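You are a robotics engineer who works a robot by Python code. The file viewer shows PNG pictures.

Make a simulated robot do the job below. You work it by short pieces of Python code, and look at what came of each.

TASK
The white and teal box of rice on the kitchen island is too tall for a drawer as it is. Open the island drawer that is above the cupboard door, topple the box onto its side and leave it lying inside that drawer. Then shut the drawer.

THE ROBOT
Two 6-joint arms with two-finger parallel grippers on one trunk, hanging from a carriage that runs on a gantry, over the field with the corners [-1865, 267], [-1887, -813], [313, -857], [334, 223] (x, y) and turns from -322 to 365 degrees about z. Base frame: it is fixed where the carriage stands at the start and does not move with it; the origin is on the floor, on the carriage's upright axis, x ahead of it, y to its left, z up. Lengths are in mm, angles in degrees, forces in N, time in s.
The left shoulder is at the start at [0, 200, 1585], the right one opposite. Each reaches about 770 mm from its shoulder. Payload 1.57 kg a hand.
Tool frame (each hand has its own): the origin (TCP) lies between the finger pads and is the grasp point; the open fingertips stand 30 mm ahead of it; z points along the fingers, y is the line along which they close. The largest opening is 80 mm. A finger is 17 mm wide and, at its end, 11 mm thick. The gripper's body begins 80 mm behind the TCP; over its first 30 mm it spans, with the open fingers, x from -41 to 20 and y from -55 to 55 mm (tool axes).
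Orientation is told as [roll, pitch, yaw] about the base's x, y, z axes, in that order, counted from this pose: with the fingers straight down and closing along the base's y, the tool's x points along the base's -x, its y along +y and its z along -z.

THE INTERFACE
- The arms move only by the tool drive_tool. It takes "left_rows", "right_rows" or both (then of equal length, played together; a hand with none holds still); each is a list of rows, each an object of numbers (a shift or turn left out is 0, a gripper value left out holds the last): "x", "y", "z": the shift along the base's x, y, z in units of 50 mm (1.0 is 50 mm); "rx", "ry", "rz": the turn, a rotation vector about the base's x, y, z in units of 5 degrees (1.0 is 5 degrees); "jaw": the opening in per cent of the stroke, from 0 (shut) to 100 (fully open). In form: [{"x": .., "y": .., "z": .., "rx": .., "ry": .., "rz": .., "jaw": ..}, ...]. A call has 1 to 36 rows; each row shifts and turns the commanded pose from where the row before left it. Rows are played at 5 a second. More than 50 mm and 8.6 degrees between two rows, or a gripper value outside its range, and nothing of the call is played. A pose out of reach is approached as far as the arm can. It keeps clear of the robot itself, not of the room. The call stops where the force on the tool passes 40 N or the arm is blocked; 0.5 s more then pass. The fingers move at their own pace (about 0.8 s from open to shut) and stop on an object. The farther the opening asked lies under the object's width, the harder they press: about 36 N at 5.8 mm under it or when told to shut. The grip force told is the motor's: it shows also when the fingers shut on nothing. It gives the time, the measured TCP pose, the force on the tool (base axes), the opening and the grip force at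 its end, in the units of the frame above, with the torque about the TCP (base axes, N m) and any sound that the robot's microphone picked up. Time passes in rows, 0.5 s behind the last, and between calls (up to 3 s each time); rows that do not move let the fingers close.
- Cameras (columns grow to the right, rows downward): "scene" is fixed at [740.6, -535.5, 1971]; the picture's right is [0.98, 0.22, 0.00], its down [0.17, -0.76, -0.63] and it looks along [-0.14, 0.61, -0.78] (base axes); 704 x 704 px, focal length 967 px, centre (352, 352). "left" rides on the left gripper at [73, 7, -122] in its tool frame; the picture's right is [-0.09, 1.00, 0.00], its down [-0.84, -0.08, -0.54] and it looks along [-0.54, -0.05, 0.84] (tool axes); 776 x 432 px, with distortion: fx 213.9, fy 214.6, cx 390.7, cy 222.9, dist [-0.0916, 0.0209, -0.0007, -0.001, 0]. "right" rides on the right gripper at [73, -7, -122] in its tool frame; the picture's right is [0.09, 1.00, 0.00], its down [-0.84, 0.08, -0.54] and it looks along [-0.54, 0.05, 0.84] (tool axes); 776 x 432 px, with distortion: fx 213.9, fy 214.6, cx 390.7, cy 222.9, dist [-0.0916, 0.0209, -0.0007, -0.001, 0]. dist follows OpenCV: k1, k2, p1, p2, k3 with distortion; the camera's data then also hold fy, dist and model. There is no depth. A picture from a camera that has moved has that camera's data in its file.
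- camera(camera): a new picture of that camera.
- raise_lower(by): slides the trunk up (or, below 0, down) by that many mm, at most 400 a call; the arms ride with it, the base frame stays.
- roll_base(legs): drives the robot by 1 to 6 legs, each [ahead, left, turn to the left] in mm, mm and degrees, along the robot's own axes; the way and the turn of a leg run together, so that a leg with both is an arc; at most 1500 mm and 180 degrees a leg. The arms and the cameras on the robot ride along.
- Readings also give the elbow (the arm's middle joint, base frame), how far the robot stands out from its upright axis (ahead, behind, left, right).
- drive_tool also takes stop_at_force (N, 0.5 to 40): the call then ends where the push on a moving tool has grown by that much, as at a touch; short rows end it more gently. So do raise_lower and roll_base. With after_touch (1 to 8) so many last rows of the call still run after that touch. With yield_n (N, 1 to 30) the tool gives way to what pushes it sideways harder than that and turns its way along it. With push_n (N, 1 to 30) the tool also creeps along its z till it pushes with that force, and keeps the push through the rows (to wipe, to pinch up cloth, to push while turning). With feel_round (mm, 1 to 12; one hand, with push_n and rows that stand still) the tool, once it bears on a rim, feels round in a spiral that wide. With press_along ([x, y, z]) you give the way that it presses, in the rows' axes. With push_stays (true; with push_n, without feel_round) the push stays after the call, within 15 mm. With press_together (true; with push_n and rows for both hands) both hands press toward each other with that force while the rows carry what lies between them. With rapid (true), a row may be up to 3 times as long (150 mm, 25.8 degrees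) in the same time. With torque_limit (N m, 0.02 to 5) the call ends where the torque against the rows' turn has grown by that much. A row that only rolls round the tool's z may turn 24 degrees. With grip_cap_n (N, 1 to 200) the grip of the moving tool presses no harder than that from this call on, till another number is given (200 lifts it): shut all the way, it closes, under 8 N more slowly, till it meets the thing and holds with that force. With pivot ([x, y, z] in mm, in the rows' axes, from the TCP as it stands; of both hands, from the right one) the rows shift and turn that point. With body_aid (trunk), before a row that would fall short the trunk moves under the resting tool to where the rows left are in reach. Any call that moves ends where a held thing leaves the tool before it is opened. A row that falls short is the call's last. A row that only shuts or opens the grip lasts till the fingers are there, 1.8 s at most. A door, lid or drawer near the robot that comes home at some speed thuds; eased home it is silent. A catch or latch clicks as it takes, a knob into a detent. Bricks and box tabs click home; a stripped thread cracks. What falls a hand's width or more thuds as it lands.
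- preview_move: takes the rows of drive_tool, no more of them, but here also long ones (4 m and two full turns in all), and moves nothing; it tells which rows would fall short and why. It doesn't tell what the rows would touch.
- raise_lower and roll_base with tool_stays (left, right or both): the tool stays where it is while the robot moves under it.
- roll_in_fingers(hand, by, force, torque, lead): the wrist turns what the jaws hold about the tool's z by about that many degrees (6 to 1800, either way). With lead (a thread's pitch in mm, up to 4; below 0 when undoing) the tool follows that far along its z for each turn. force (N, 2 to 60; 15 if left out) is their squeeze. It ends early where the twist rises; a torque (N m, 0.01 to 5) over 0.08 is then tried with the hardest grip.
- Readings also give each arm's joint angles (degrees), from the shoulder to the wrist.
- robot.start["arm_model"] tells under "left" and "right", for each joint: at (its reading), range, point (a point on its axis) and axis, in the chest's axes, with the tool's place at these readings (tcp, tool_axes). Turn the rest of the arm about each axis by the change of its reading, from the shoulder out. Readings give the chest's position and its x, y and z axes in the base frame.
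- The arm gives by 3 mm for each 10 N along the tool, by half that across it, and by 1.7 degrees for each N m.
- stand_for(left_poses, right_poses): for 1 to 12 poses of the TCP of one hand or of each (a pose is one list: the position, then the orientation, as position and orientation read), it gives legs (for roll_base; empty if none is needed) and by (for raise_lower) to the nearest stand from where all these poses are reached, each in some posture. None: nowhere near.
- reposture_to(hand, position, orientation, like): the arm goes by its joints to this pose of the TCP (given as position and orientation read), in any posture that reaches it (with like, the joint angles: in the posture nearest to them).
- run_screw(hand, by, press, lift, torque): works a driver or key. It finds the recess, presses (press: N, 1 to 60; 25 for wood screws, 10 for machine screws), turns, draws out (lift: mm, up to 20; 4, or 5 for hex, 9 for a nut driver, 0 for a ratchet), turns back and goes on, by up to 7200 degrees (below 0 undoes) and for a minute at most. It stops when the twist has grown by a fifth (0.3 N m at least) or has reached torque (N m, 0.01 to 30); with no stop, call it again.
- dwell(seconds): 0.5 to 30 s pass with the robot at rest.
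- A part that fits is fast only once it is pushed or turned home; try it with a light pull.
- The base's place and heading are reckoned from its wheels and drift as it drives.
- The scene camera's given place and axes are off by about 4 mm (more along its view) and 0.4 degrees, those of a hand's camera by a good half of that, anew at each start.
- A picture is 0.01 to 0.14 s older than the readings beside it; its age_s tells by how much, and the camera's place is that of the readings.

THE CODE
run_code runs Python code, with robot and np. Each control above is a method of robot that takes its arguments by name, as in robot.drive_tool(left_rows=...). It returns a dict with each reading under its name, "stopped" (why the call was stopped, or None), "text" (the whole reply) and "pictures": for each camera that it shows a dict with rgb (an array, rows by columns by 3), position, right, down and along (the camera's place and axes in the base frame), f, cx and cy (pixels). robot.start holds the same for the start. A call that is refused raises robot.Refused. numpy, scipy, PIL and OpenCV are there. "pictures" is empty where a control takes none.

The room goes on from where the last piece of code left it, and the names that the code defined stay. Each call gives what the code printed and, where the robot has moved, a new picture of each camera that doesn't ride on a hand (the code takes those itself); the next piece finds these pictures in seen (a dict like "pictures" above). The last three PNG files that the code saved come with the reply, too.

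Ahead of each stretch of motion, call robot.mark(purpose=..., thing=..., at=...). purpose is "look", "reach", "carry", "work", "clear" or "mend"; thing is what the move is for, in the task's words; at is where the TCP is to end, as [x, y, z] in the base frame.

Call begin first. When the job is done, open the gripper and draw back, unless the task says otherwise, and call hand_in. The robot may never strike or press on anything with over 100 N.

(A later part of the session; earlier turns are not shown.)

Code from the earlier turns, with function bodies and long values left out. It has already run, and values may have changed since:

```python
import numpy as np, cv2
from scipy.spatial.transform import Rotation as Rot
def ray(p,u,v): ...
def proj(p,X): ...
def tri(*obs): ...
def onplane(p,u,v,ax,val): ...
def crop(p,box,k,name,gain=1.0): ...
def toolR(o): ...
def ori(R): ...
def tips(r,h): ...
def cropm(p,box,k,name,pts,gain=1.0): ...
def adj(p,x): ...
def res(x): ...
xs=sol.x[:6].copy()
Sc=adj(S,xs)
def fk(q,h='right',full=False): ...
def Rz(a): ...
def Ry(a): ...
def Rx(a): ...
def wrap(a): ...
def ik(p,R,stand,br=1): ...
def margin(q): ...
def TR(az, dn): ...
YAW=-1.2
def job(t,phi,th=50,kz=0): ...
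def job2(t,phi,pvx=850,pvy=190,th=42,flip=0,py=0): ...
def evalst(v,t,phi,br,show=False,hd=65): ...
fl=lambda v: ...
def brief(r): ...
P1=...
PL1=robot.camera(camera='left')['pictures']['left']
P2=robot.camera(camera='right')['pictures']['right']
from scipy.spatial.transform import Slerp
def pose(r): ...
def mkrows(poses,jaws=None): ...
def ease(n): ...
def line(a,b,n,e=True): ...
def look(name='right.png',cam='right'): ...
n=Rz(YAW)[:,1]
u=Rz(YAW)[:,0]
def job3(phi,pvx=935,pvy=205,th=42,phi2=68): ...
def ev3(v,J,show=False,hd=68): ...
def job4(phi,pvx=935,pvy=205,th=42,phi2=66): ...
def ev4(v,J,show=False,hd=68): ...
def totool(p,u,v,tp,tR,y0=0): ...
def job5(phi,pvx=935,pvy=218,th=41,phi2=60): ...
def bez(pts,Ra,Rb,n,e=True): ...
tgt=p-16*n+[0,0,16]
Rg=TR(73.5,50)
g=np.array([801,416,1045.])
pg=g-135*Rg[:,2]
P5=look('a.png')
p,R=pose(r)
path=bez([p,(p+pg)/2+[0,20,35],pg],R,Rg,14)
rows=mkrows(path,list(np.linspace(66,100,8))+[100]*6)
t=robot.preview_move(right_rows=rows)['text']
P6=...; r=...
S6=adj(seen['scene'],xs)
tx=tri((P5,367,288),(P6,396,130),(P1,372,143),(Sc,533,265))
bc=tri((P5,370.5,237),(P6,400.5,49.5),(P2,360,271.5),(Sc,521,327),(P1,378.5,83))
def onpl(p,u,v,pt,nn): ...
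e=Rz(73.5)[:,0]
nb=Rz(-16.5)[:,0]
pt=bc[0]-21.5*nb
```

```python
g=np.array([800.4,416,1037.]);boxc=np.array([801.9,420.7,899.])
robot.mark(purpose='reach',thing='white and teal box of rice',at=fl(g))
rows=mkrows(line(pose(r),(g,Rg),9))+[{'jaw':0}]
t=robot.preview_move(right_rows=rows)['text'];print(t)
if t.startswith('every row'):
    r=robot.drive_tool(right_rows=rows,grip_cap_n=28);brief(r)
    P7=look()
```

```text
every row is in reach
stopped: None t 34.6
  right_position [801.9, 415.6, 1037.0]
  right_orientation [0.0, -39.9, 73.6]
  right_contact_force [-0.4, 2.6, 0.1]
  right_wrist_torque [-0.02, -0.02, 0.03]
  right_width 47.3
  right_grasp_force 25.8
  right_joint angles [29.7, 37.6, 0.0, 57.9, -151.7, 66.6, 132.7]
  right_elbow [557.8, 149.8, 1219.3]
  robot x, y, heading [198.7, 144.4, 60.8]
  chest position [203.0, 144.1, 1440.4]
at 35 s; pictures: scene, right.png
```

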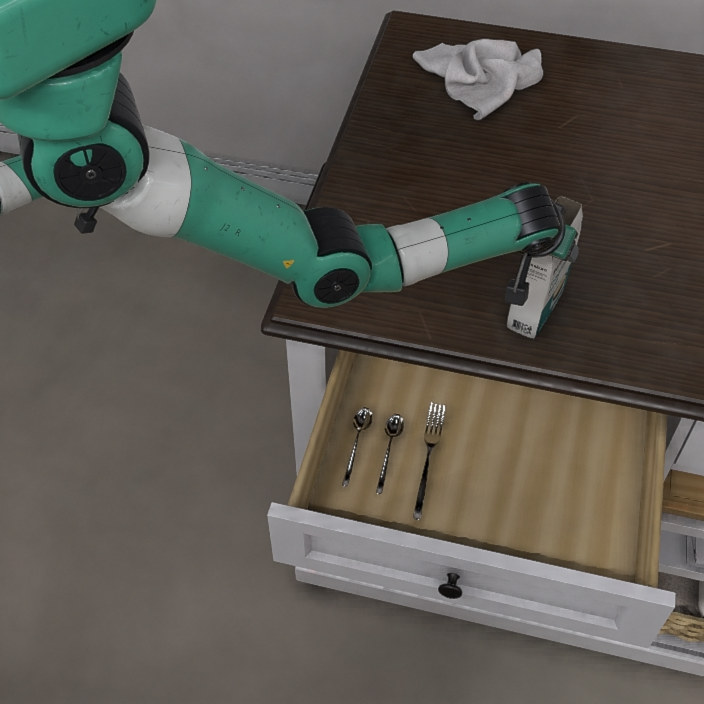

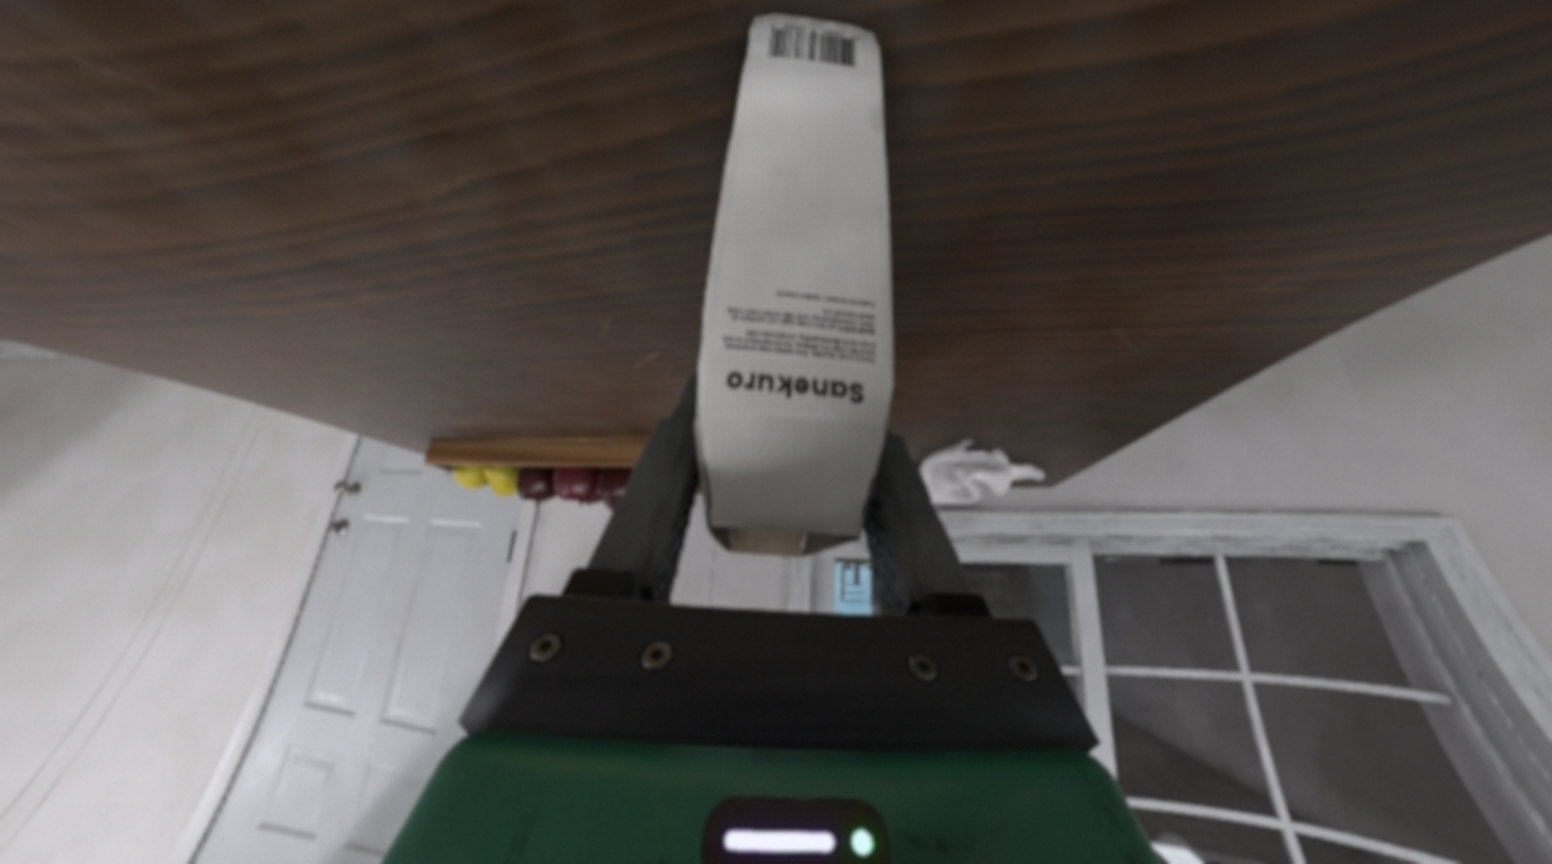

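```python
g0,Rg0=pose(r)
def stand(r):
    c=r['chest position'];a=r['chest axes'][0];return (c[0],c[1],np.degrees(np.arctan2(a[1],a[0])),c[2])
s0=stand(r);s1=(306,150,63)
Rp=Rz(90+YAW-73.6)@Rg0;pa=np.array([943,211,1065.])
dR=Rz(s0[2]-s1[2]);pb=dR@(pa-[s1[0],s1[1],0])+[s0[0],s0[1],0];Rb=dR@Rp
print(pb,ik(pb,Rb,s0))
robot.mark(purpose='carry',thing='white and teal box of rice',at=[943.,213.,885.])
path=bez([g0,g0+[0,0,45],g0+[5,-40,30],pb],Rg0,Rb,13)
print([round(margin(ik(p,R,s0))) for p,R in path],[p.round() for p,R in path[:5]])
rows=mkrows(path)
t=robot.preview_move(right_rows=rows)['text'];print(t)
assert t.startswith('every row')
r=robot.drive_tool(right_rows=rows);brief(r)
if r['stopped'] is None and r['right_width']>40:
    s0=stand(r);th=s1[2]-s0[2]
    d=Rz(-s0[2]-th/2)@np.array([s1[0]-s0[0],s1[1]-s0[1],0])
    r=robot.roll_base(legs=[[float(d[0]),float(d[1]),float(th)]]);print(r['text'])
P8=look()
```

```text
[ 841.99110421  178.45649488 1065.        ] [  62.0803483    39.62659359    0.           60.68172145 -139.81839244   96.54239492   98.25831952]
[12, 12, 12, 14, 15, 17, 19, 20, 21, 23, 21, 20, 19, 18] [array([ 802.,  416., 1037.]), array([ 802.,  415., 1047.]), array([ 803.,  408., 1059.]), array([ 806.,  391., 1067.]), array([ 809.,  369., 1069.])]
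every row is in reach
stopped: None t 38.0
  right_position [842.0, 178.4, 1064.8]
  right_orientation [0.3, -40.1, 86.2]
  right_contact_force [0.6, 0.1, -5.8]
  right_wrist_torque [-0.03, 0.0, -0.04]
  right_width 47.3
  right_grasp_force 26.0
  right_joint angles [62.2, 39.7, 0.0, 60.6, -139.6, 96.6, 98.5]
  right_elbow [598.3, 37.4, 1228.1]
  robot x, y, heading [198.7, 144.4, 60.8]
  chest position [202.8, 143.9, 1440.4]
clock: 39.4
left_position: [272.6, 525.9, 854.4]
left_orientation: [-0.1, -28.5, 63.1]
left_contact_force: [0.1, 0.1, -0.4]
left_wrist_torque: [0.0, 0.01, 0.02]
left_width: 80.4
left_grasp_force: 0.1
left_joint angles: [0.0, -8.0, 0.0, 85.6, 0.0, -48.9, 0.0]
left_elbow: [121.7, 233.1, 1133.9]
right_position: [941.5, 209.7, 1064.5]
right_orientation: [0.3, -40.1, 88.5]
right_contact_force: [1.2, -0.3, -5.6]
right_wrist_torque: [-0.03, 0.03, 0.0]
right_width: 47.3
right_grasp_force: 25.8
right_joint angles: [62.1, 39.6, 0.0, 60.7, -139.6, 96.6, 98.5]
right_elbow: [702.7, 62.3, 1227.7]
trunk travel left (down, up): [-439.0, 197.0]
robot x, y, heading: [307.3, 150.2, 63.0]
stands out: [381.0, 94.0, 263.0, 657.0]
chest position: [305.4, 150.4, 1440.2]
chest axes: [[0.4536, 0.8912, -0.0001], [-0.8912, 0.4536, 0.0002], [0.0002, 0.0, 1.0]]
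at 39 s; pictures: scene, right.png
```

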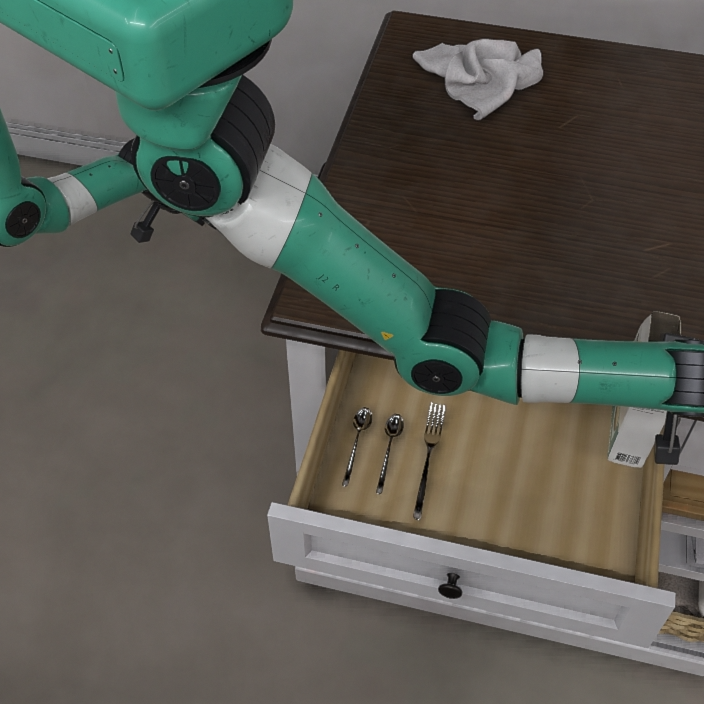

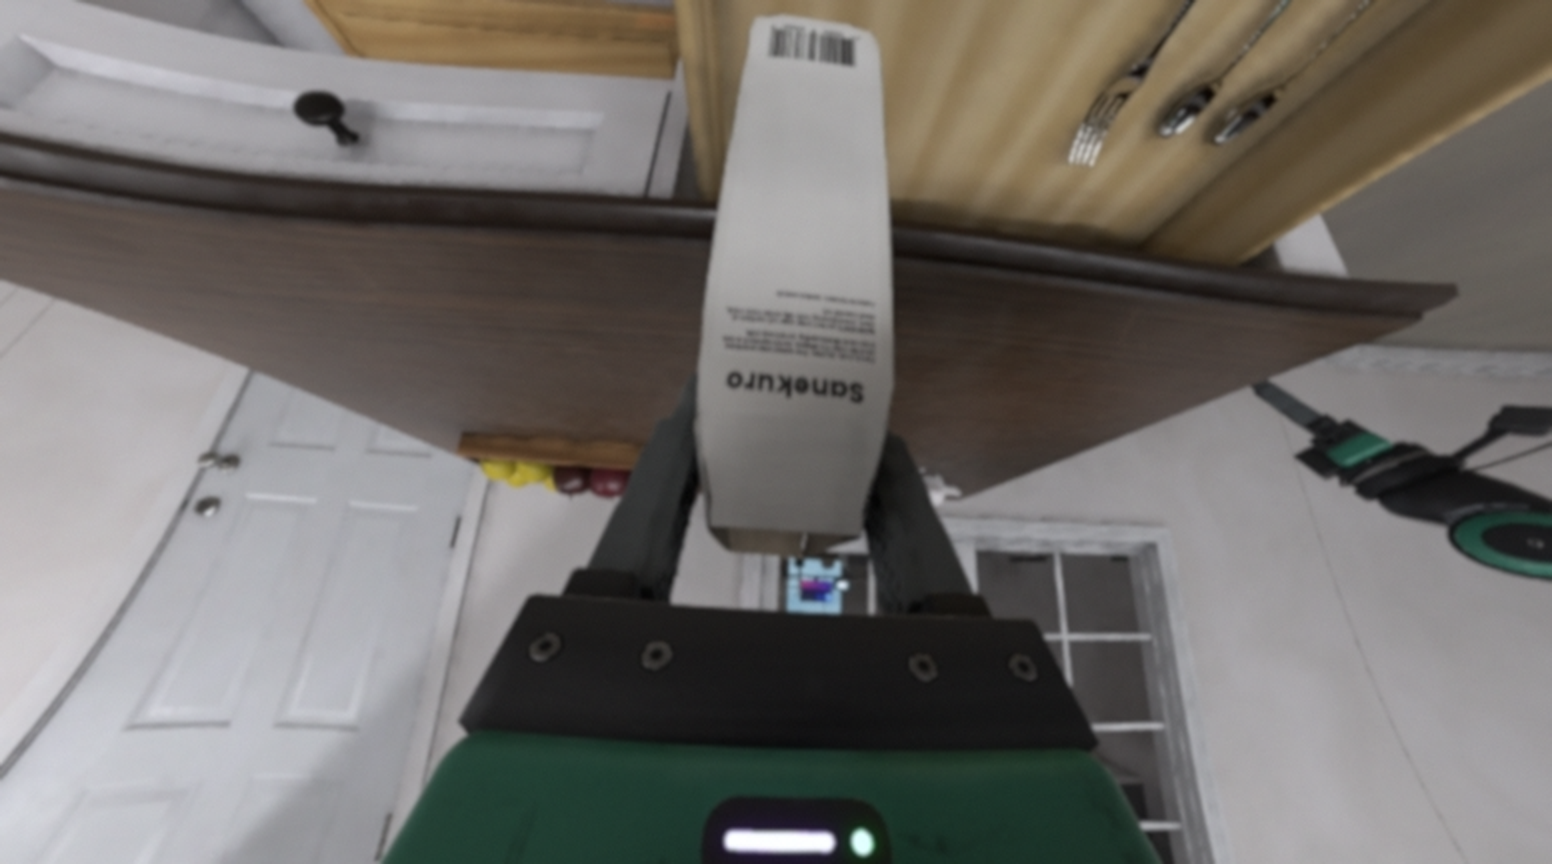

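```python
print('edge',[onplane(P8,u/2,v/2,2,880) for u,v in[(500,188),(700,204),(900,227),(1200,263)]])
print('fork',tri((P8,1136/2,75/2),(P5,836/2,308/2),(S6,430.5,444)),'spoon',tri((P8,1184/2,114/2),(P5,881/2,328/2),(S6,394,425)), 'corner',onplane(P8,1408/2,322/2,2,898))
def linepar(*obs):
    A=[];b=[]
    for p,u,v in obs:
        o,d=ray(p,u,v);m=np.cross(d,n);m/=np.linalg.norm(m);A.append(m);b.append(m@o)
    A.append([0,1,0]);b.append(220)
    return np.linalg.lstsq(np.array(A),np.array(b),rcond=None)[0].round(1)
print('right wall outer top',linepar((P8,683/2,70/2),(P5,510/2,320/2),(S6,662,500)))
print('left wall top',linepar((P8,1400/2,165/2),(P5,1020/2,348/2),(S6,315,422)))
print('left floor edge',linepar((P8,1250/2,152/2),(S6,333,428)))
p,R=pose(r)
print('box in P6/P7: text',tri((P6,396,130),(P7,795/2,386/2)),'barcode',tri((P6,400.5,49.5),(P7,813/2,46/2),(P2,360,271.5)),'top near',tri((P6,394,158.7),(P7,785/2,531/2)),'top far',tri((P6,389,201.5),(P7,765/2,552/2)))
print('bottom near',onpl(P7,818/2,18/2,np.array([786.5,370,917]),e))
PL8=look('left.png','left')
print(tips(r,'left').max(0))
```

```text
edge [array([1134.5,  289. ,  880. ]), array([1001.6,  294.5,  880. ]), array([866.1, 299.6, 880. ]), array([637. , 297.5, 880. ])]
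fork (array([687.7, 257.9, 741.5]), [3.1, 0.4, 3.4]) spoon (array([629.7, 276.4, 748.1]), [2.6, 2.6, 4.6]) corner [442.2 318.5 898. ]
right wall outer top [1011.3  220.   825.3]
left wall top [525.9 220.  825.9]
left floor edge [538.2 220.  741.9]
box in P6/P7: text (array([ 787.1,  368.8, 1044.4]), [1.5, 1.5]) barcode (array([787.2, 372.1, 916.5]), [0.6, 2.2, 2.5]) top near (array([ 788.3,  373.3, 1074.6]), [1.6, 1.6]) top far (array([ 819. ,  478.7, 1073. ]), [2.5, 2.5])
bottom near [787.5 369.7 906.3]
[328.14351515 568.50648761 832.16990805]
at 39 s; pictures: left.png
```

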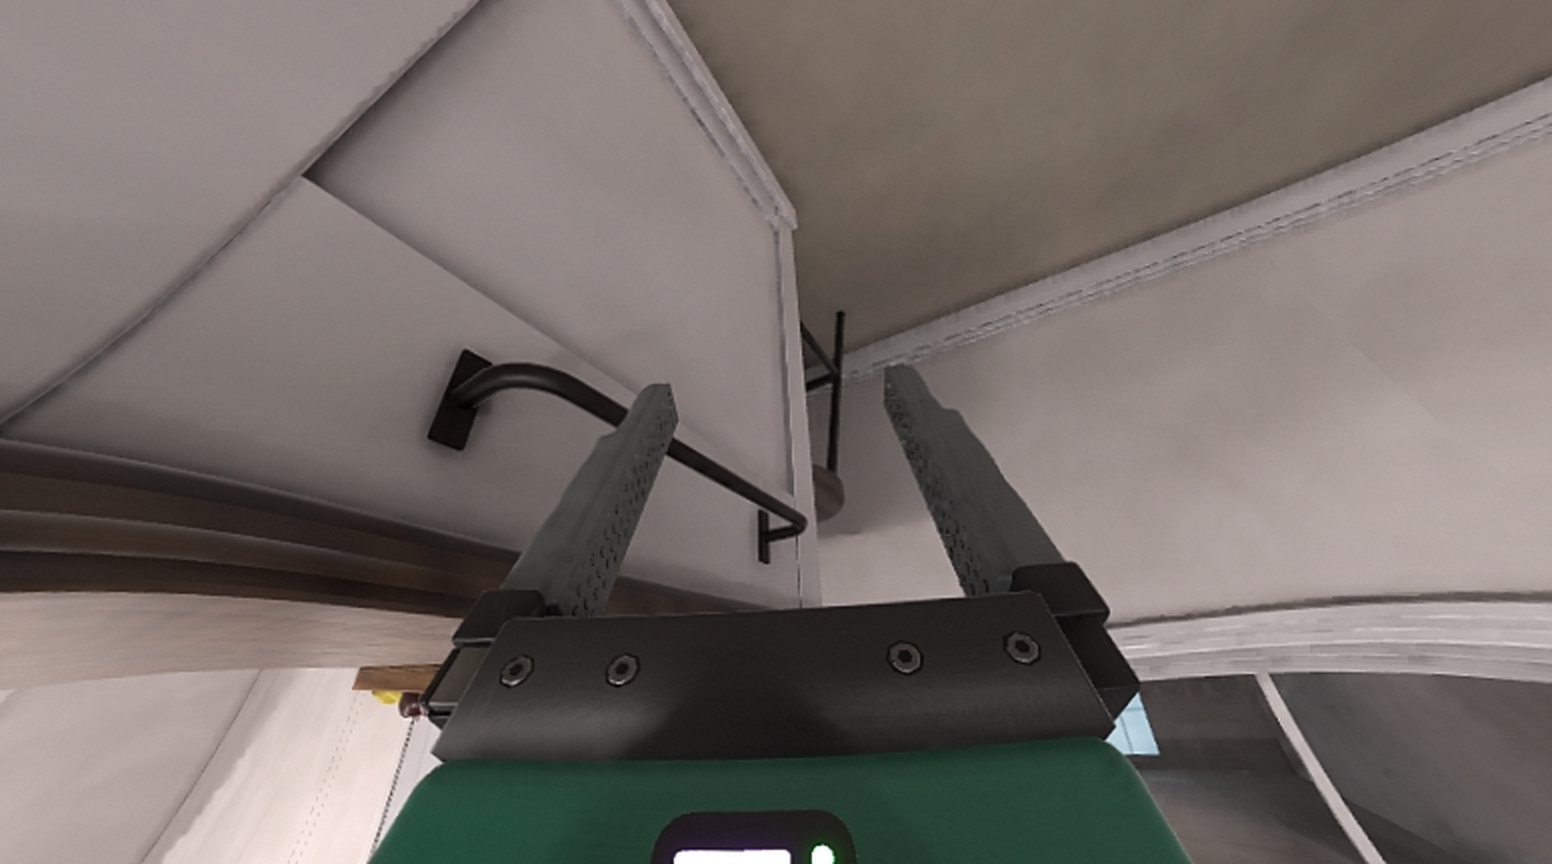

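```python
robot.mark(purpose='carry',thing='white and teal box of rice',at=[946.,210.,878.])
r=robot.raise_lower(by=-148);brief(r)
assert r['stopped'] is None
p,R=pose(r);P9=look('a.png')
mid=np.array([946,p[1],p[2]-22]);path=line((p,R),(mid,Rp),5,False)+line((mid,Rp),(mid-[0,0,30],Rp),10,False)[1:]
print([round(margin(ik(a,b,stand(r)))) for a,b in path])
r=robot.drive_tool(right_rows=mkrows(path),stop_at_force=4);print(r['text'])
P10=look()
```

```text
stopped: None t 41.8
  right_position [941.3, 211.3, 917.1]
  right_orientation [0.2, -40.1, 88.5]
  right_contact_force [0.0, 0.8, -5.9]
  right_wrist_torque [0.01, 0.01, -0.01]
  right_width 47.3
  right_grasp_force 25.8
  right_joint angles [62.1, 39.6, 0.0, 60.9, -139.6, 96.7, 98.6]
  right_elbow [699.8, 61.6, 1081.2]
  robot x, y, heading [307.8, 150.2, 63.0]
  chest position [305.6, 149.4, 1291.4]
[18, 19, 20, 21, 22, 23, 23, 22, 21, 20, 19, 18, 17, 16, 15, 14]
clock: 45.2
left_position: [272.4, 525.9, 705.8]
left_orientation: [-0.1, -28.5, 63.1]
left_contact_force: [0.4, -0.4, -0.3]
left_wrist_torque: [0.0, 0.01, -0.02]
left_width: 80.4
left_grasp_force: 0.1
left_joint angles: [0.1, -8.0, 0.0, 85.5, 0.0, -48.9, -0.1]
left_elbow: [124.3, 228.2, 987.0]
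right_position: [944.3, 211.5, 874.5]
right_orientation: [0.3, -40.0, 88.4]
right_contact_force: [-0.4, -0.2, -4.9]
right_wrist_torque: [-0.02, 0.02, -0.01]
right_width: 47.3
right_grasp_force: 25.7
right_joint angles: [62.2, 41.4, 0.0, 46.8, -140.0, 87.3, 90.6]
right_elbow: [711.7, 60.9, 1090.1]
right joints allow a turn about the tool's z of: [80.0, -260.0]
trunk travel left (down, up): [-291.0, 345.0]
robot x, y, heading: [307.8, 150.2, 63.0]
stands out: [382.0, 94.0, 263.0, 658.0]
chest position: [305.5, 149.3, 1291.3]
chest axes: [[0.4536, 0.8912, -0.0002], [-0.8912, 0.4536, 0.0003], [0.0003, 0.0, 1.0]]
stopped in row 15 (right hand): the force on the tool changed by as much as was asked; the commanded pose now lies on the row's line, as far along as the tool got
at 45 s; pictures: scene, a.png, right.png
```

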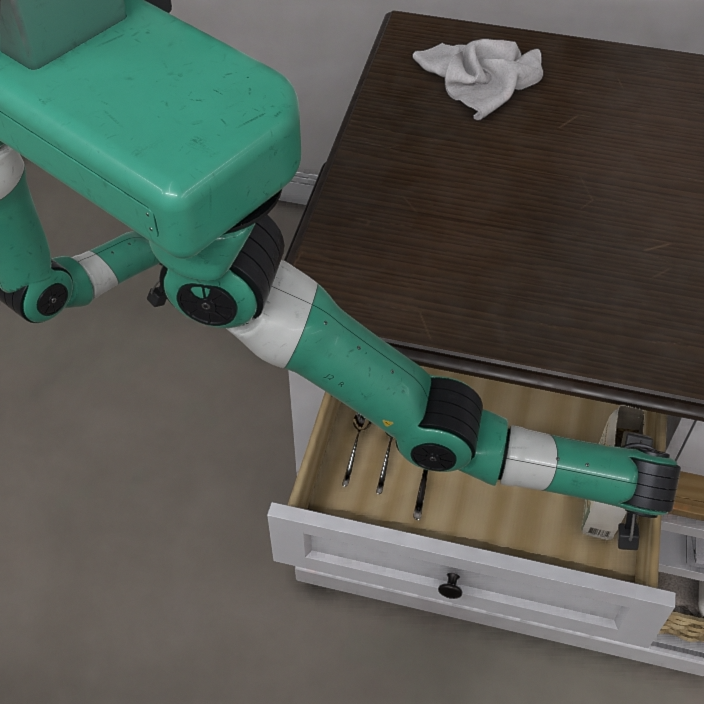

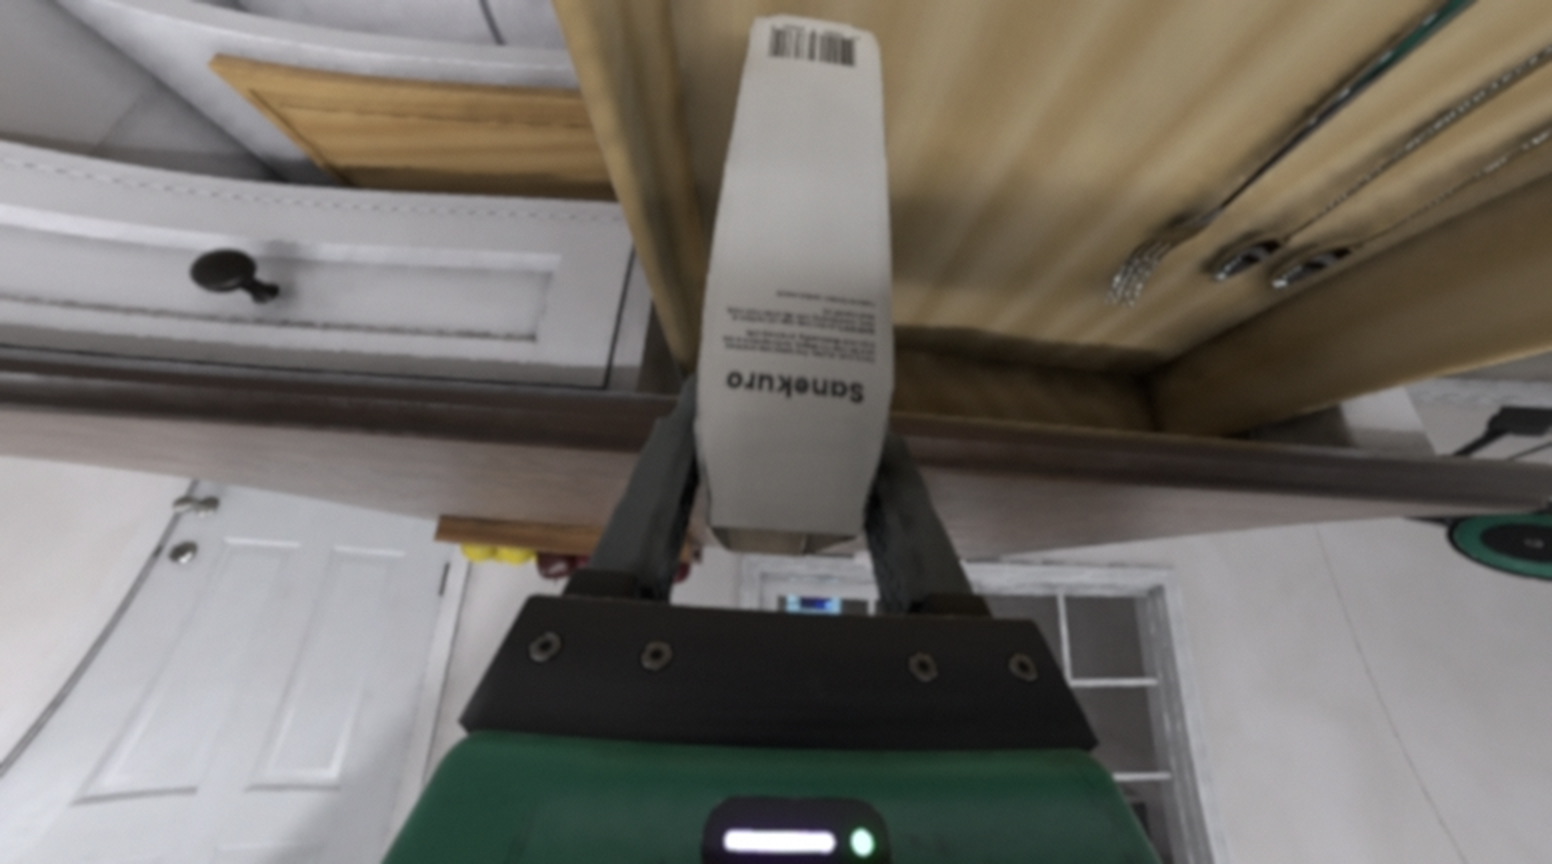

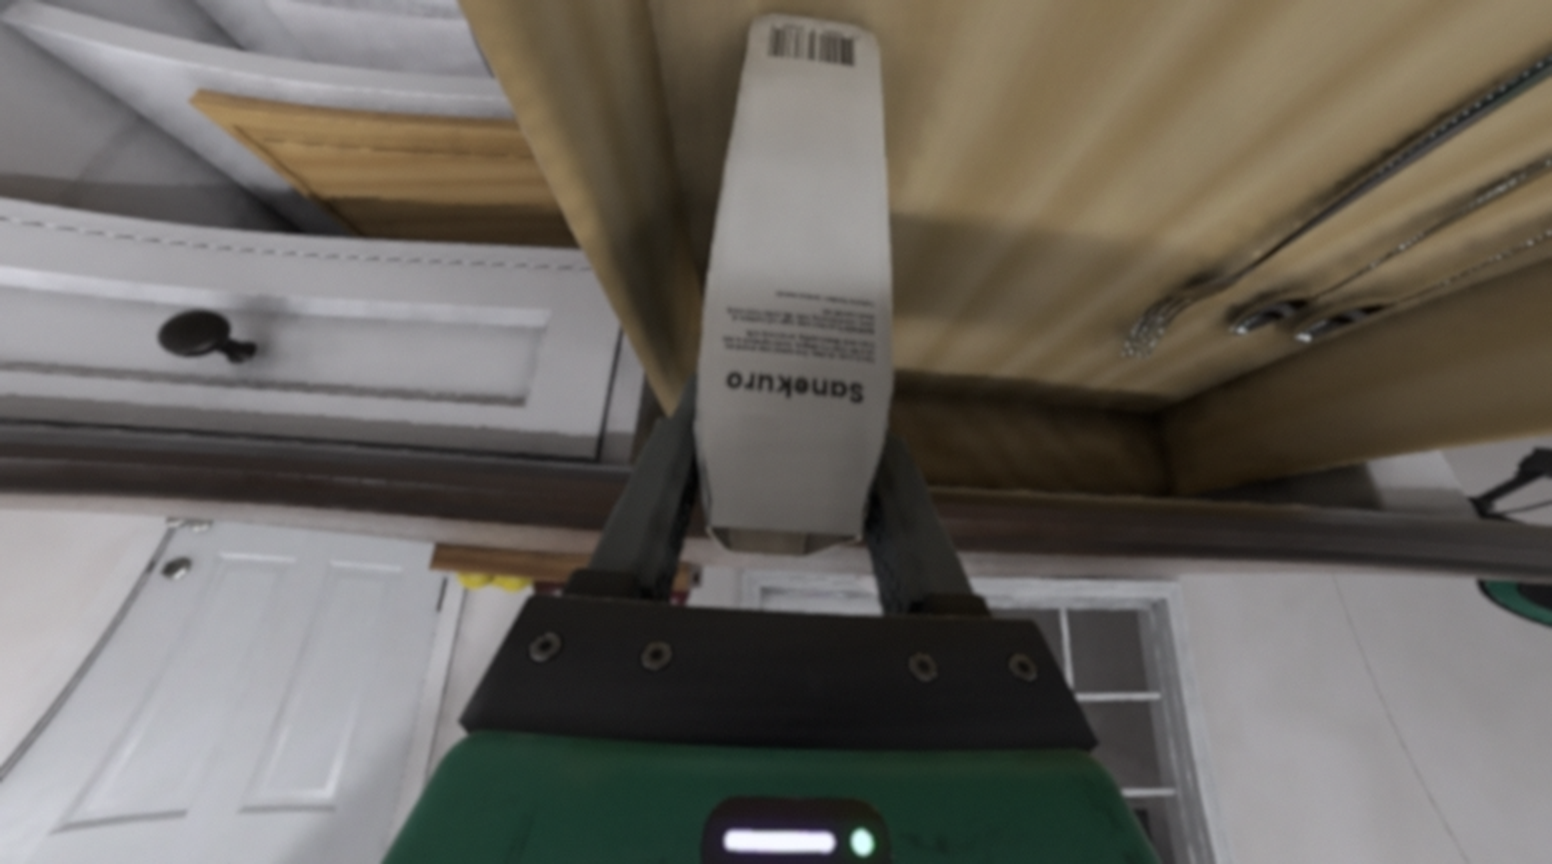

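```python
print('right floor edge',linepar((P10,655/2,60/2),(P10,680/2,210/2),(P5,535/2,240/2),(P5,600/2,350/2)))
print('left floor edge',linepar((P10,1250/2,380/2),(P10,1500/2,275/2),(P8,1250/2,152/2),(S6,333,428)))
print('fork neck',tri((P10,1225/2,284/2),(P8,1136/2,75/2),(P5,836/2,308/2)))
p0,Rp0=pose(r);Y=Rz(YAW);HB=135.
pv=p0+Y@np.array([-22,0,-HB-.5]);print('pivot',pv)
HT=HB+37.5
def hand(th):
    thh=42*np.tanh(th/42)/np.tanh(85/42)
    phi=np.interp(th,[0,85],[50,59])
    s=np.interp(th,[0,25,60,78,85],[66,44,30,21,15]);w=np.interp(th,[0,28,55],[64,64,80])
    t=np.radians(th);h=np.radians(thh);ph=np.radians(phi)
    B=np.array([[np.cos(t),-np.sin(t)],[np.sin(t),np.cos(t)]]);c=np.array([np.cos(h),np.sin(h)]);f=np.array([-np.sin(h),np.cos(h)])
    E=B@[5,HT];Sh=B@[-1.6,HT-26]
    cpad=min(E@c,Sh@c)-8.4*max(0,1-th/18)
    ftip=E@f-s;Lp=30*np.sin(ph)+8.5*np.cos(ph)
    T=c*(cpad+w/2)+f*(ftip+Lp)
    low=c*(cpad-11)+f*ftip;up=B.T@(c*(cpad+w)+f*ftip)
    return (pv+Y@[T[0],8*th/85,T[1]],Y@Ry(-thh)@TR(90,phi)),w,low,up[0]-45.6
ths=84*ease(26)
path=[(p0,Rp0)];jaws=[];wl=64
for th in ths[1:]:
    ps,w,low,cl=hand(th);path.append(ps)
    if w-wl>=3.2 or (w>=80 and wl<80):wl=w
    jaws.append(wl/.8)
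    q=ik(*ps,stand(r));cam=ps[0]+ps[1]@[101,-7,-135]
    print(round(th),ps[0].round(),round(wl),low.round(),round(cl),q.round(),round(margin(q)),cam.round())
pe,Re=path[-1]
tail=line((pe,Re),(pe-24*u,Re),6)[1:]
print([ik(*a,stand(r)).round() for a in tail[-1:]],u)
rowsT=[{'jaw':80}]+mkrows(path+tail,jaws+[100]*6)
print(len(rowsT),robot.preview_move(right_rows=rowsT)['text'])
```

```text
right floor edge [1002.6  220.   742.8]
left floor edge [538.  220.  741.1]
fork neck (array([687.6, 257.8, 744.4]), [2.1, 2.1, 2.0])
pivot [922.30482496 211.96073324 739.        ]
1 [942. 212. 876.] 64 [-23. 107.] 9 [  62.   39.    0.   53. -140.   89.   92.] 23 [944.  48. 915.]
3 [938. 212. 878.] 64 [-25. 108.] 10 [  62.   36.    0.   59. -141.   89.   93.] 23 [939.  48. 918.]
5 [934. 212. 881.] 64 [-29. 109.] 11 [  62.   33.    0.   65. -141.   90.   93.] 23 [933.  48. 921.]
8 [928. 213. 883.] 64 [-33. 110.] 12 [  61.   30.    0.   71. -141.   90.   94.] 23 [926.  49. 925.]
11 [921. 213. 886.] 64 [-38. 111.] 14 [  61.   27.    0.   77. -142.   90.   94.] 22 [917.  50. 929.]
14 [914. 213. 889.] 64 [-43. 112.] 15 [  61.   23.    0.   83. -142.   90.   94.] 22 [907.  50. 932.]
18 [905. 214. 892.] 64 [-49. 112.] 16 [  60.   20.    0.   89. -143.   89.   94.] 21 [896.  51. 936.]
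21 [895. 215. 893.] 64 [-58. 112.] 16 [  60.   16.    0.   95. -144.   88.   93.] 20 [882.  52. 938.]
25 [883. 215. 894.] 64 [-67. 111.] 16 [  59.   12.    0.  100. -145.   86.   93.] 19 [868.  53. 939.]
29 [872. 216. 892.] 64 [-76. 108.] 17 [  59.    8.    0.  104. -145.   84.   92.] 19 [854.  54. 938.]
33 [862. 216. 890.] 67 [-85. 104.] 19 [  58.    5.    0.  107. -146.   81.   91.] 18 [842.  55. 936.]
38 [853. 217. 886.] 67 [-94.  99.] 21 [  57.    2.    0.  109. -147.   78.   89.] 17 [829.  56. 933.]
42 [843. 218. 882.] 72 [-103.   93.] 23 [  56.   -1.    0.  111. -148.   75.   88.] 16 [818.  57. 929.]
46 [834. 218. 877.] 72 [-111.   87.] 24 [  55.   -4.    0.  112. -148.   72.   87.] 16 [807.  58. 924.]
51 [826. 219. 872.] 77 [-119.   80.] 26 [  55.   -7.    0.  113. -149.   69.   87.] 15 [797.  59. 919.]
55 [818. 219. 865.] 77 [-127.   72.] 26 [  54.   -9.    0.  113. -150.   65.   86.] 14 [787.  60. 913.]
59 [809. 220. 857.] 80 [-134.   63.] 24 [  53.  -11.    0.  113. -150.   62.   85.] 14 [777.  61. 905.]
63 [802. 220. 849.] 80 [-141.   55.] 21 [  51.  -13.    0.  113. -151.   58.   84.] 13 [768.  62. 898.]
66 [795. 221. 841.] 80 [-147.   46.] 19 [  50.  -15.    0.  112. -151.   55.   84.] 13 [760.  63. 890.]
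70 [790. 221. 833.] 80 [-152.   38.] 17 [  49.  -16.    0.  111. -151.   52.   84.] 13 [753.  64. 882.]
73 [785. 222. 825.] 80 [-157.   30.] 15 [  48.  -17.    0.  109. -152.   50.   83.] 12 [748.  65. 875.]
76 [781. 222. 818.] 80 [-160.   23.] 13 [  48.  -18.    0.  108. -152.   47.   83.] 12 [743.  66. 868.]
79 [778. 222. 812.] 80 [-163.   16.] 11 [  47.  -18.    0.  107. -152.   45.   83.] 12 [739.  66. 863.]
81 [775. 223. 807.] 80 [-165.   11.] 10 [  46.  -18.    0.  106. -152.   43.   83.] 12 [736.  67. 858.]
83 [773. 223. 802.] 80 [-167.    7.] 9 [  46.  -19.    0.  105. -152.   42.   83.] 12 [733.  67. 854.]
84 [772. 223. 799.] 80 [-169.    4.] 8 [  45.  -19.    0.  105. -153.   41.   83.] 11 [731.  68. 851.]
[array([  42.,  -23.,    0.,  107., -155.,   38.,   87.])] [ 0.99978068 -0.02094242 -0.        ]
33 every row is in reach
at 45 s; pictures: scene
```

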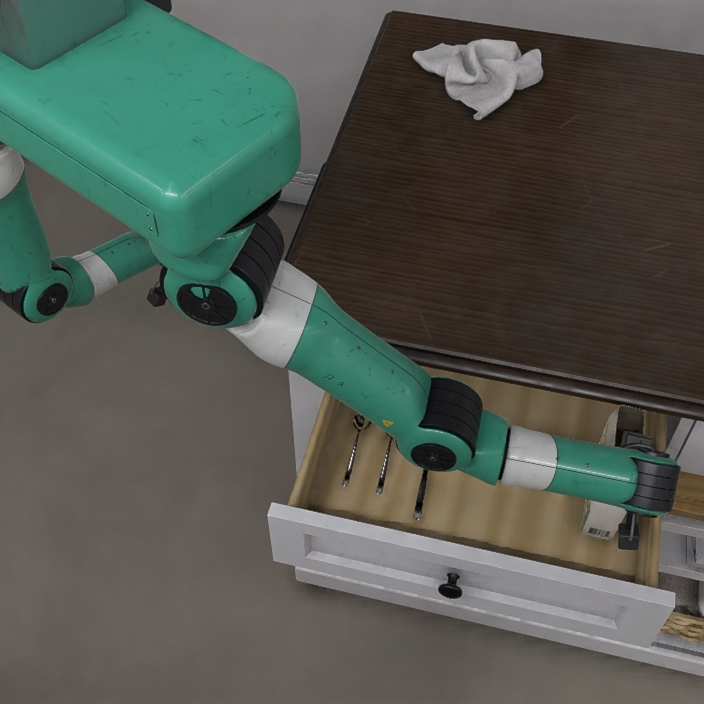

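```python
ths=82.7*ease(25)
path=[(p0,Rp0)];jaws=[];wl=64
for th in ths[1:]:
    ps,w,low,cl=hand(th);path.append(ps)
    if w-wl>=3.2 or (w>=80 and wl<80):wl=w
    jaws.append(wl/.8)
pe,Re=path[-1]
tail=line((pe,Re),(pe-27*u,Re),6)[1:]
rowsT=[{'jaw':80}]+mkrows(path+tail,jaws+[100]*6)
robot.mark(purpose='work',thing='white and teal box of rice (topple onto its side in the drawer)',at=fl(tail[-1][0]))
r=robot.drive_tool(right_rows=rowsT);print(r['text'])
P11=look()
```

```text
clock: 52.4
left_position: [272.9, 525.9, 705.8]
left_orientation: [-0.1, -28.5, 63.1]
left_contact_force: [-0.7, 0.1, 0.3]
left_wrist_torque: [0.01, -0.02, 0.01]
left_width: 80.4
left_grasp_force: 0.0
left_joint angles: [0.1, -8.0, 0.0, 85.5, 0.0, -48.9, -0.1]
left_elbow: [124.3, 228.2, 987.0]
right_position: [749.1, 223.2, 801.8]
right_orientation: [-46.2, -22.4, 110.8]
right_contact_force: [0.6, 0.0, 0.0]
right_wrist_torque: [-0.02, 0.02, 0.0]
right_width: 78.2
right_grasp_force: 0.1
right_joint angles: [42.1, -23.1, 0.0, 107.8, -155.3, 38.8, 86.9]
right_elbow: [399.2, 26.8, 1000.6]
right joints allow a turn about the tool's z of: [80.0, -260.0]
trunk travel left (down, up): [-291.0, 345.0]
robot x, y, heading: [307.8, 150.2, 63.0]
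stands out: [343.0, 131.0, 263.0, 409.0]
chest position: [305.9, 149.4, 1291.4]
chest axes: [[0.4535, 0.8912, 0.0], [-0.8912, 0.4535, 0.0], [0.0, 0.0, 1.0]]
at 53 s; pictures: scene, right.png
```

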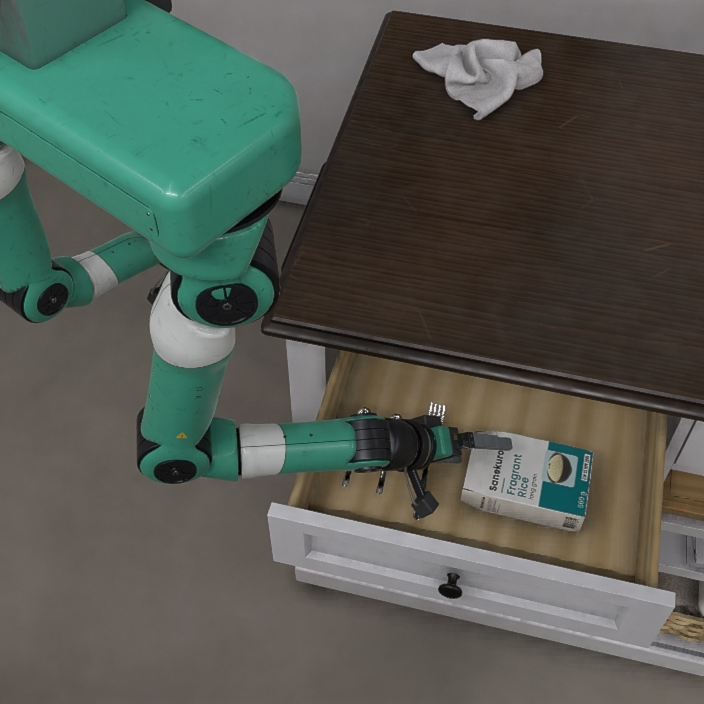

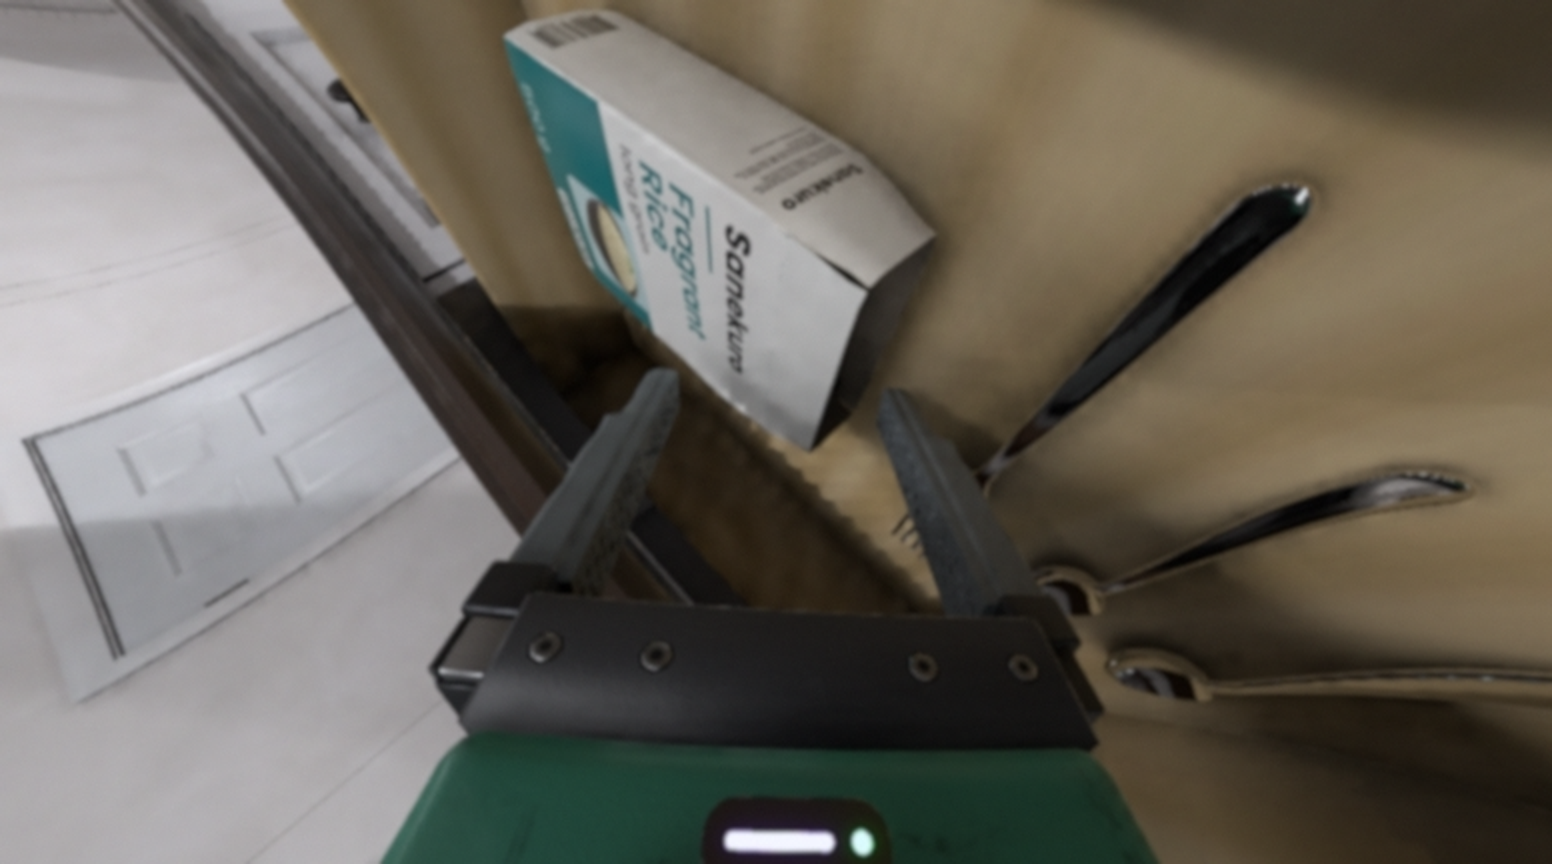

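```python
from scipy.interpolate import CubicSpline
st=stand(r);p1,R1=pose(r)
for az in(60,68,75):
  for t in(30,36):
    for x in(810,850,880):
        Rs=TR(az,t);a=np.array([x,-24,805.])
        c=a+322*n+Rs@[-41,55,-80]
        print(az,t,x,[round(margin(ik(b,Rs,st))) for b in(a+[0,8,90],a+[0,0,55],a,a+160*n,a+322*n)],c.round())
```

```text
60 30 810 [-3, -4, -4, 22, 40] [745. 283. 881.]
60 30 850 [2, 1, 1, 25, 42] [785. 283. 881.]
60 30 880 [5, 4, -7, 27, 37] [815. 283. 881.]
60 36 810 [-1, -2, -2, 25, 29] [749. 290. 885.]
60 36 850 [4, 3, 3, 28, 31] [789. 290. 885.]
60 36 880 [7, 6, 6, 29, 33] [819. 290. 885.]
68 30 810 [-1, -2, -2, 22, 44] [747. 273. 881.]
68 30 850 [3, 2, -99, 25, 39] [787. 273. 881.]
68 30 880 [6, 5, -99, 26, 29] [817. 273. 881.]
68 36 810 [1, 0, 0, 25, 34] [751. 281. 885.]
68 36 850 [5, 4, 4, 27, 35] [791. 281. 885.]
68 36 880 [7, 6, -99, 29, 34] [821. 281. 885.]
75 30 810 [-2, -1, -1, 22, 44] [751. 265. 881.]
75 30 850 [4, 3, -99, 25, 32] [791. 265. 881.]
75 30 880 [7, -99, -99, 15, 20] [821. 265. 881.]
75 36 810 [-3, 1, 1, 25, 37] [753. 273. 885.]
75 36 850 [3, 5, -99, 27, 38] [793. 273. 885.]
75 36 880 [8, 7, -99, 25, 27] [823. 273. 885.]
at 53 s; pictures: none, as the robot has not moved
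```

```python
out=[]
for az in(55,60,65,70,75,80,85,90):
  for t in(36,40,44,48,52):
    for x in(820,840,860,880,900):
        Rs=TR(az,t);ext=max((Rs@[a,b,30])[1] for a in(-8.5,8.5) for b in(-11,11))
        a=np.array([x,10-ext,790-30*Rs[2,2]])
        cy=max((a+322*n+Rs@c)[1] for c in([-41,25,-80],[-30,55,-80]))
        ms=[round(margin(ik(b,Rs,st))) for b in(a+[0,8,90],a+[0,0,55],a,a+160*n,a+322*n)]
        out.append((min(ms),az,t,x,ms,round(cy),round((a+322*n+Rs@[-41,55,-80])[1])))
for o in sorted([o for o in out if o[-1]<=286],reverse=True)[:12]:print(o)
```

```text
(4, 70, 36, 860, [6, 5, 4, 28, 36], 275, 281)
(3, 75, 40, 860, [3, 7, 6, 29, 32], 275, 282)
(3, 70, 36, 840, [3, 3, 3, 27, 35], 275, 281)
(1, 80, 44, 860, [1, 7, 7, 26, 28], 279, 284)
(1, 75, 36, 840, [1, 4, 4, 27, 37], 270, 276)
(1, 70, 36, 820, [1, 1, 1, 26, 35], 275, 281)
(0, 75, 40, 840, [0, 6, 6, 27, 31], 275, 282)
(-1, 80, 40, 840, [-1, 4, 7, 24, 33], 272, 277)
(-1, 75, 36, 820, [-1, 2, 2, 26, 37], 270, 276)
(-2, 80, 44, 840, [-2, 3, 8, 24, 28], 279, 284)
(-2, 75, 40, 820, [-2, 3, 4, 25, 31], 275, 282)
(-3, 90, 48, 860, [-3, 4, -2, 21, 26], 282, 282)
at 53 s; pictures: none, as the robot has not moved
```

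```python
Rs=TR(75,40);ext=max((Rs@[a,b,30])[1] for a in(-8.5,8.5) for b in(-11,11))
pa=np.array([860,10-ext,790-30*Rs[2,2]]);print(pa,ext)
Rm=TR(64,39)
sl=Slerp([0,1],Rot.from_matrix([R1,Rm]))
W=[(p1,R1),(np.array([743,220,850.]),sl(.04).as_matrix()),(np.array([758,192,915.]),sl(.25).as_matrix()),(np.array([808,100,938.]),sl(.65).as_matrix()),(np.array([853,5,920.]),Rm),(np.array([861,-23,870.]),TR(71,40)),(pa+[0,-2,14],Rs),(pa+5*n,Rs)]
tk=np.array([0,3.5,6.5,10,13.5,16.5,19.5,22])
cs=CubicSpline(tk,[w[0] for w in W],bc_type=((1,[-1,0,4]),(1,[0,3,-1])))
from scipy.interpolate import PchipInterpolator
cr=PchipInterpolator(tk,[Rot.from_matrix(w[1]@R1.T).as_rotvec() for w in W])
path=[(cs(t),Rot.from_rotvec(cr(t)).as_matrix()@R1) for t in range(23)]
jaws=[None]*4+list(np.linspace(90,0,10))+[0]*8
def handpts(w):
    P=[[a,sg*(w/2+b),z] for a in(-9,9) for sg in(-1,1) for b in(0,13) for z in np.linspace(-80,30,12)]
    P+=[[a,b,z] for a in(-41,-10,20) for b in(-55,0,55) for z in(-80,-110)]
    P+=[[a,b,z] for a,z in[(90,-101),(102,-125),(80,-150),(65,-120)] for b in(-22,8)]
    P+=[[42*np.cos(k),42*np.sin(k),z] for k in np.arange(0,6.3,.8) for z in(-140,-180,-225,-260)]
    return np.array(P)
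def dist(P,lo,hi):return np.linalg.norm(np.maximum(0,np.maximum(np.array(lo)-P,P-np.array(hi))),axis=1).min()
for i,(a,R) in enumerate(path):
    w=80 if i<7 else jaws[i-3]*.8
    P=handpts(w)@R.T+a;q=ik(a,R,st)
    print(i,a.round(),None if q is None else q.round(),round(margin(q)),'front',round(dist(P,[510,20,720],[1025,45,860])),'box',round(dist(P,[748,160,740],[925,280,790])),'top',round(dist(P,[420,296,862],[1700,1100,902])),'knob',round(dist(P,[738,-6,787],[770,30,821])))
rowsS=mkrows(path,jaws);print(robot.preview_move(right_rows=rowsS+mkrows(line(path[-1],(path[-1][0]+320*n,Rs),10,False)))['text'])
```

```text
[860.         -20.32279665 809.28362829] 30.322796647569355
0 [749. 223. 802.] [  42.  -23.    0.  108. -155.   39.   87.] 9 front 27 box 8 top 65 knob 57
1 [747. 223. 809.] [  42.  -24.    0.  110. -156.   41.   88.] 8 front 27 box 10 top 61 knob 60
2 [745. 223. 822.] [  42.  -24.    0.  114. -157.   43.   91.] 7 front 27 box 13 top 55 knob 67
3 [743. 221. 840.] [  43.  -25.    0.  119. -158.   48.   92.] 6 front 29 box 15 top 53 knob 78
4 [744. 218. 861.] [  45.  -25.    0.  124. -158.   54.   94.] 6 front 41 box 27 top 57 knob 92
5 [747. 211. 885.] [  49.  -24.    0.  129. -155.   62.   95.] 9 front 57 box 46 top 61 knob 103
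6 [753. 200. 906.] [  55.  -21.    0.  133. -151.   72.   95.] 13 front 68 box 65 top 66 knob 113
7 [764. 182. 922.] [  63.  -17.    0.  135. -146.   82.   96.] 12 front 76 box 83 top 82 knob 118
8 [777. 159. 932.] [  72.  -12.    0.  133. -140.   91.   97.] 14 front 81 box 97 top 103 knob 120
9 [792. 130. 937.] [  80.   -6.    0.  129. -135.   99.   99.] 16 front 83 box 107 top 130 knob 121
10 [808. 100. 938.] [  86.    0.    0.  122. -131.  104.  101.] 11 front 83 box 118 top 159 knob 120
11 [824.  69. 937.] [  91.    6.    0.  114. -128.  107.  102.] 8 front 62 box 132 top 190 knob 111
12 [838.  40. 933.] [  95.   12.    0.  105. -126.  109.  103.] 6 front 48 box 148 top 219 knob 104
13 [849.  15. 925.] [  98.   17.    0.   95. -125.  110.  101.] 5 front 39 box 161 top 244 knob 102
14 [856.  -3. 913.] [  99.   20.    0.   87. -126.  109.   97.] 6 front 28 box 169 top 264 knob 100
15 [860. -15. 897.] [ 100.   23.    0.   78. -128.  108.   90.] 7 front 17 box 171 top 278 knob 95
16 [861. -21. 879.] [ 100.   26.    0.   70. -130.  107.   83.] 7 front 12 box 168 top 286 knob 91
17 [861. -24. 861.] [ 100.   28.    0.   62. -132.  104.   77.] 7 front 13 box 164 top 289 knob 84
18 [861. -25. 844.] [ 100.   30.    0.   54. -133.  102.   72.] 7 front 13 box 159 top 291 knob 80
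19 [860. -23. 829.] [ 100.   32.    0.   46. -134.   99.   67.] 7 front 12 box 155 top 292 knob 79
20 [860. -21. 818.] [ 100.   34.    0.   41. -134.   96.   64.] 7 front 10 box 151 top 291 knob 78
21 [860. -18. 812.] [  99.   34.    0.   38. -134.   94.   63.] 8 front 7 box 147 top 290 knob 75
22 [860. -15. 809.] [  99.   34.    0.   38. -134.   93.   63.] 8 front 4 box 144 top 288 knob 71
every row is in reach
at 53 s; pictures: scene
```

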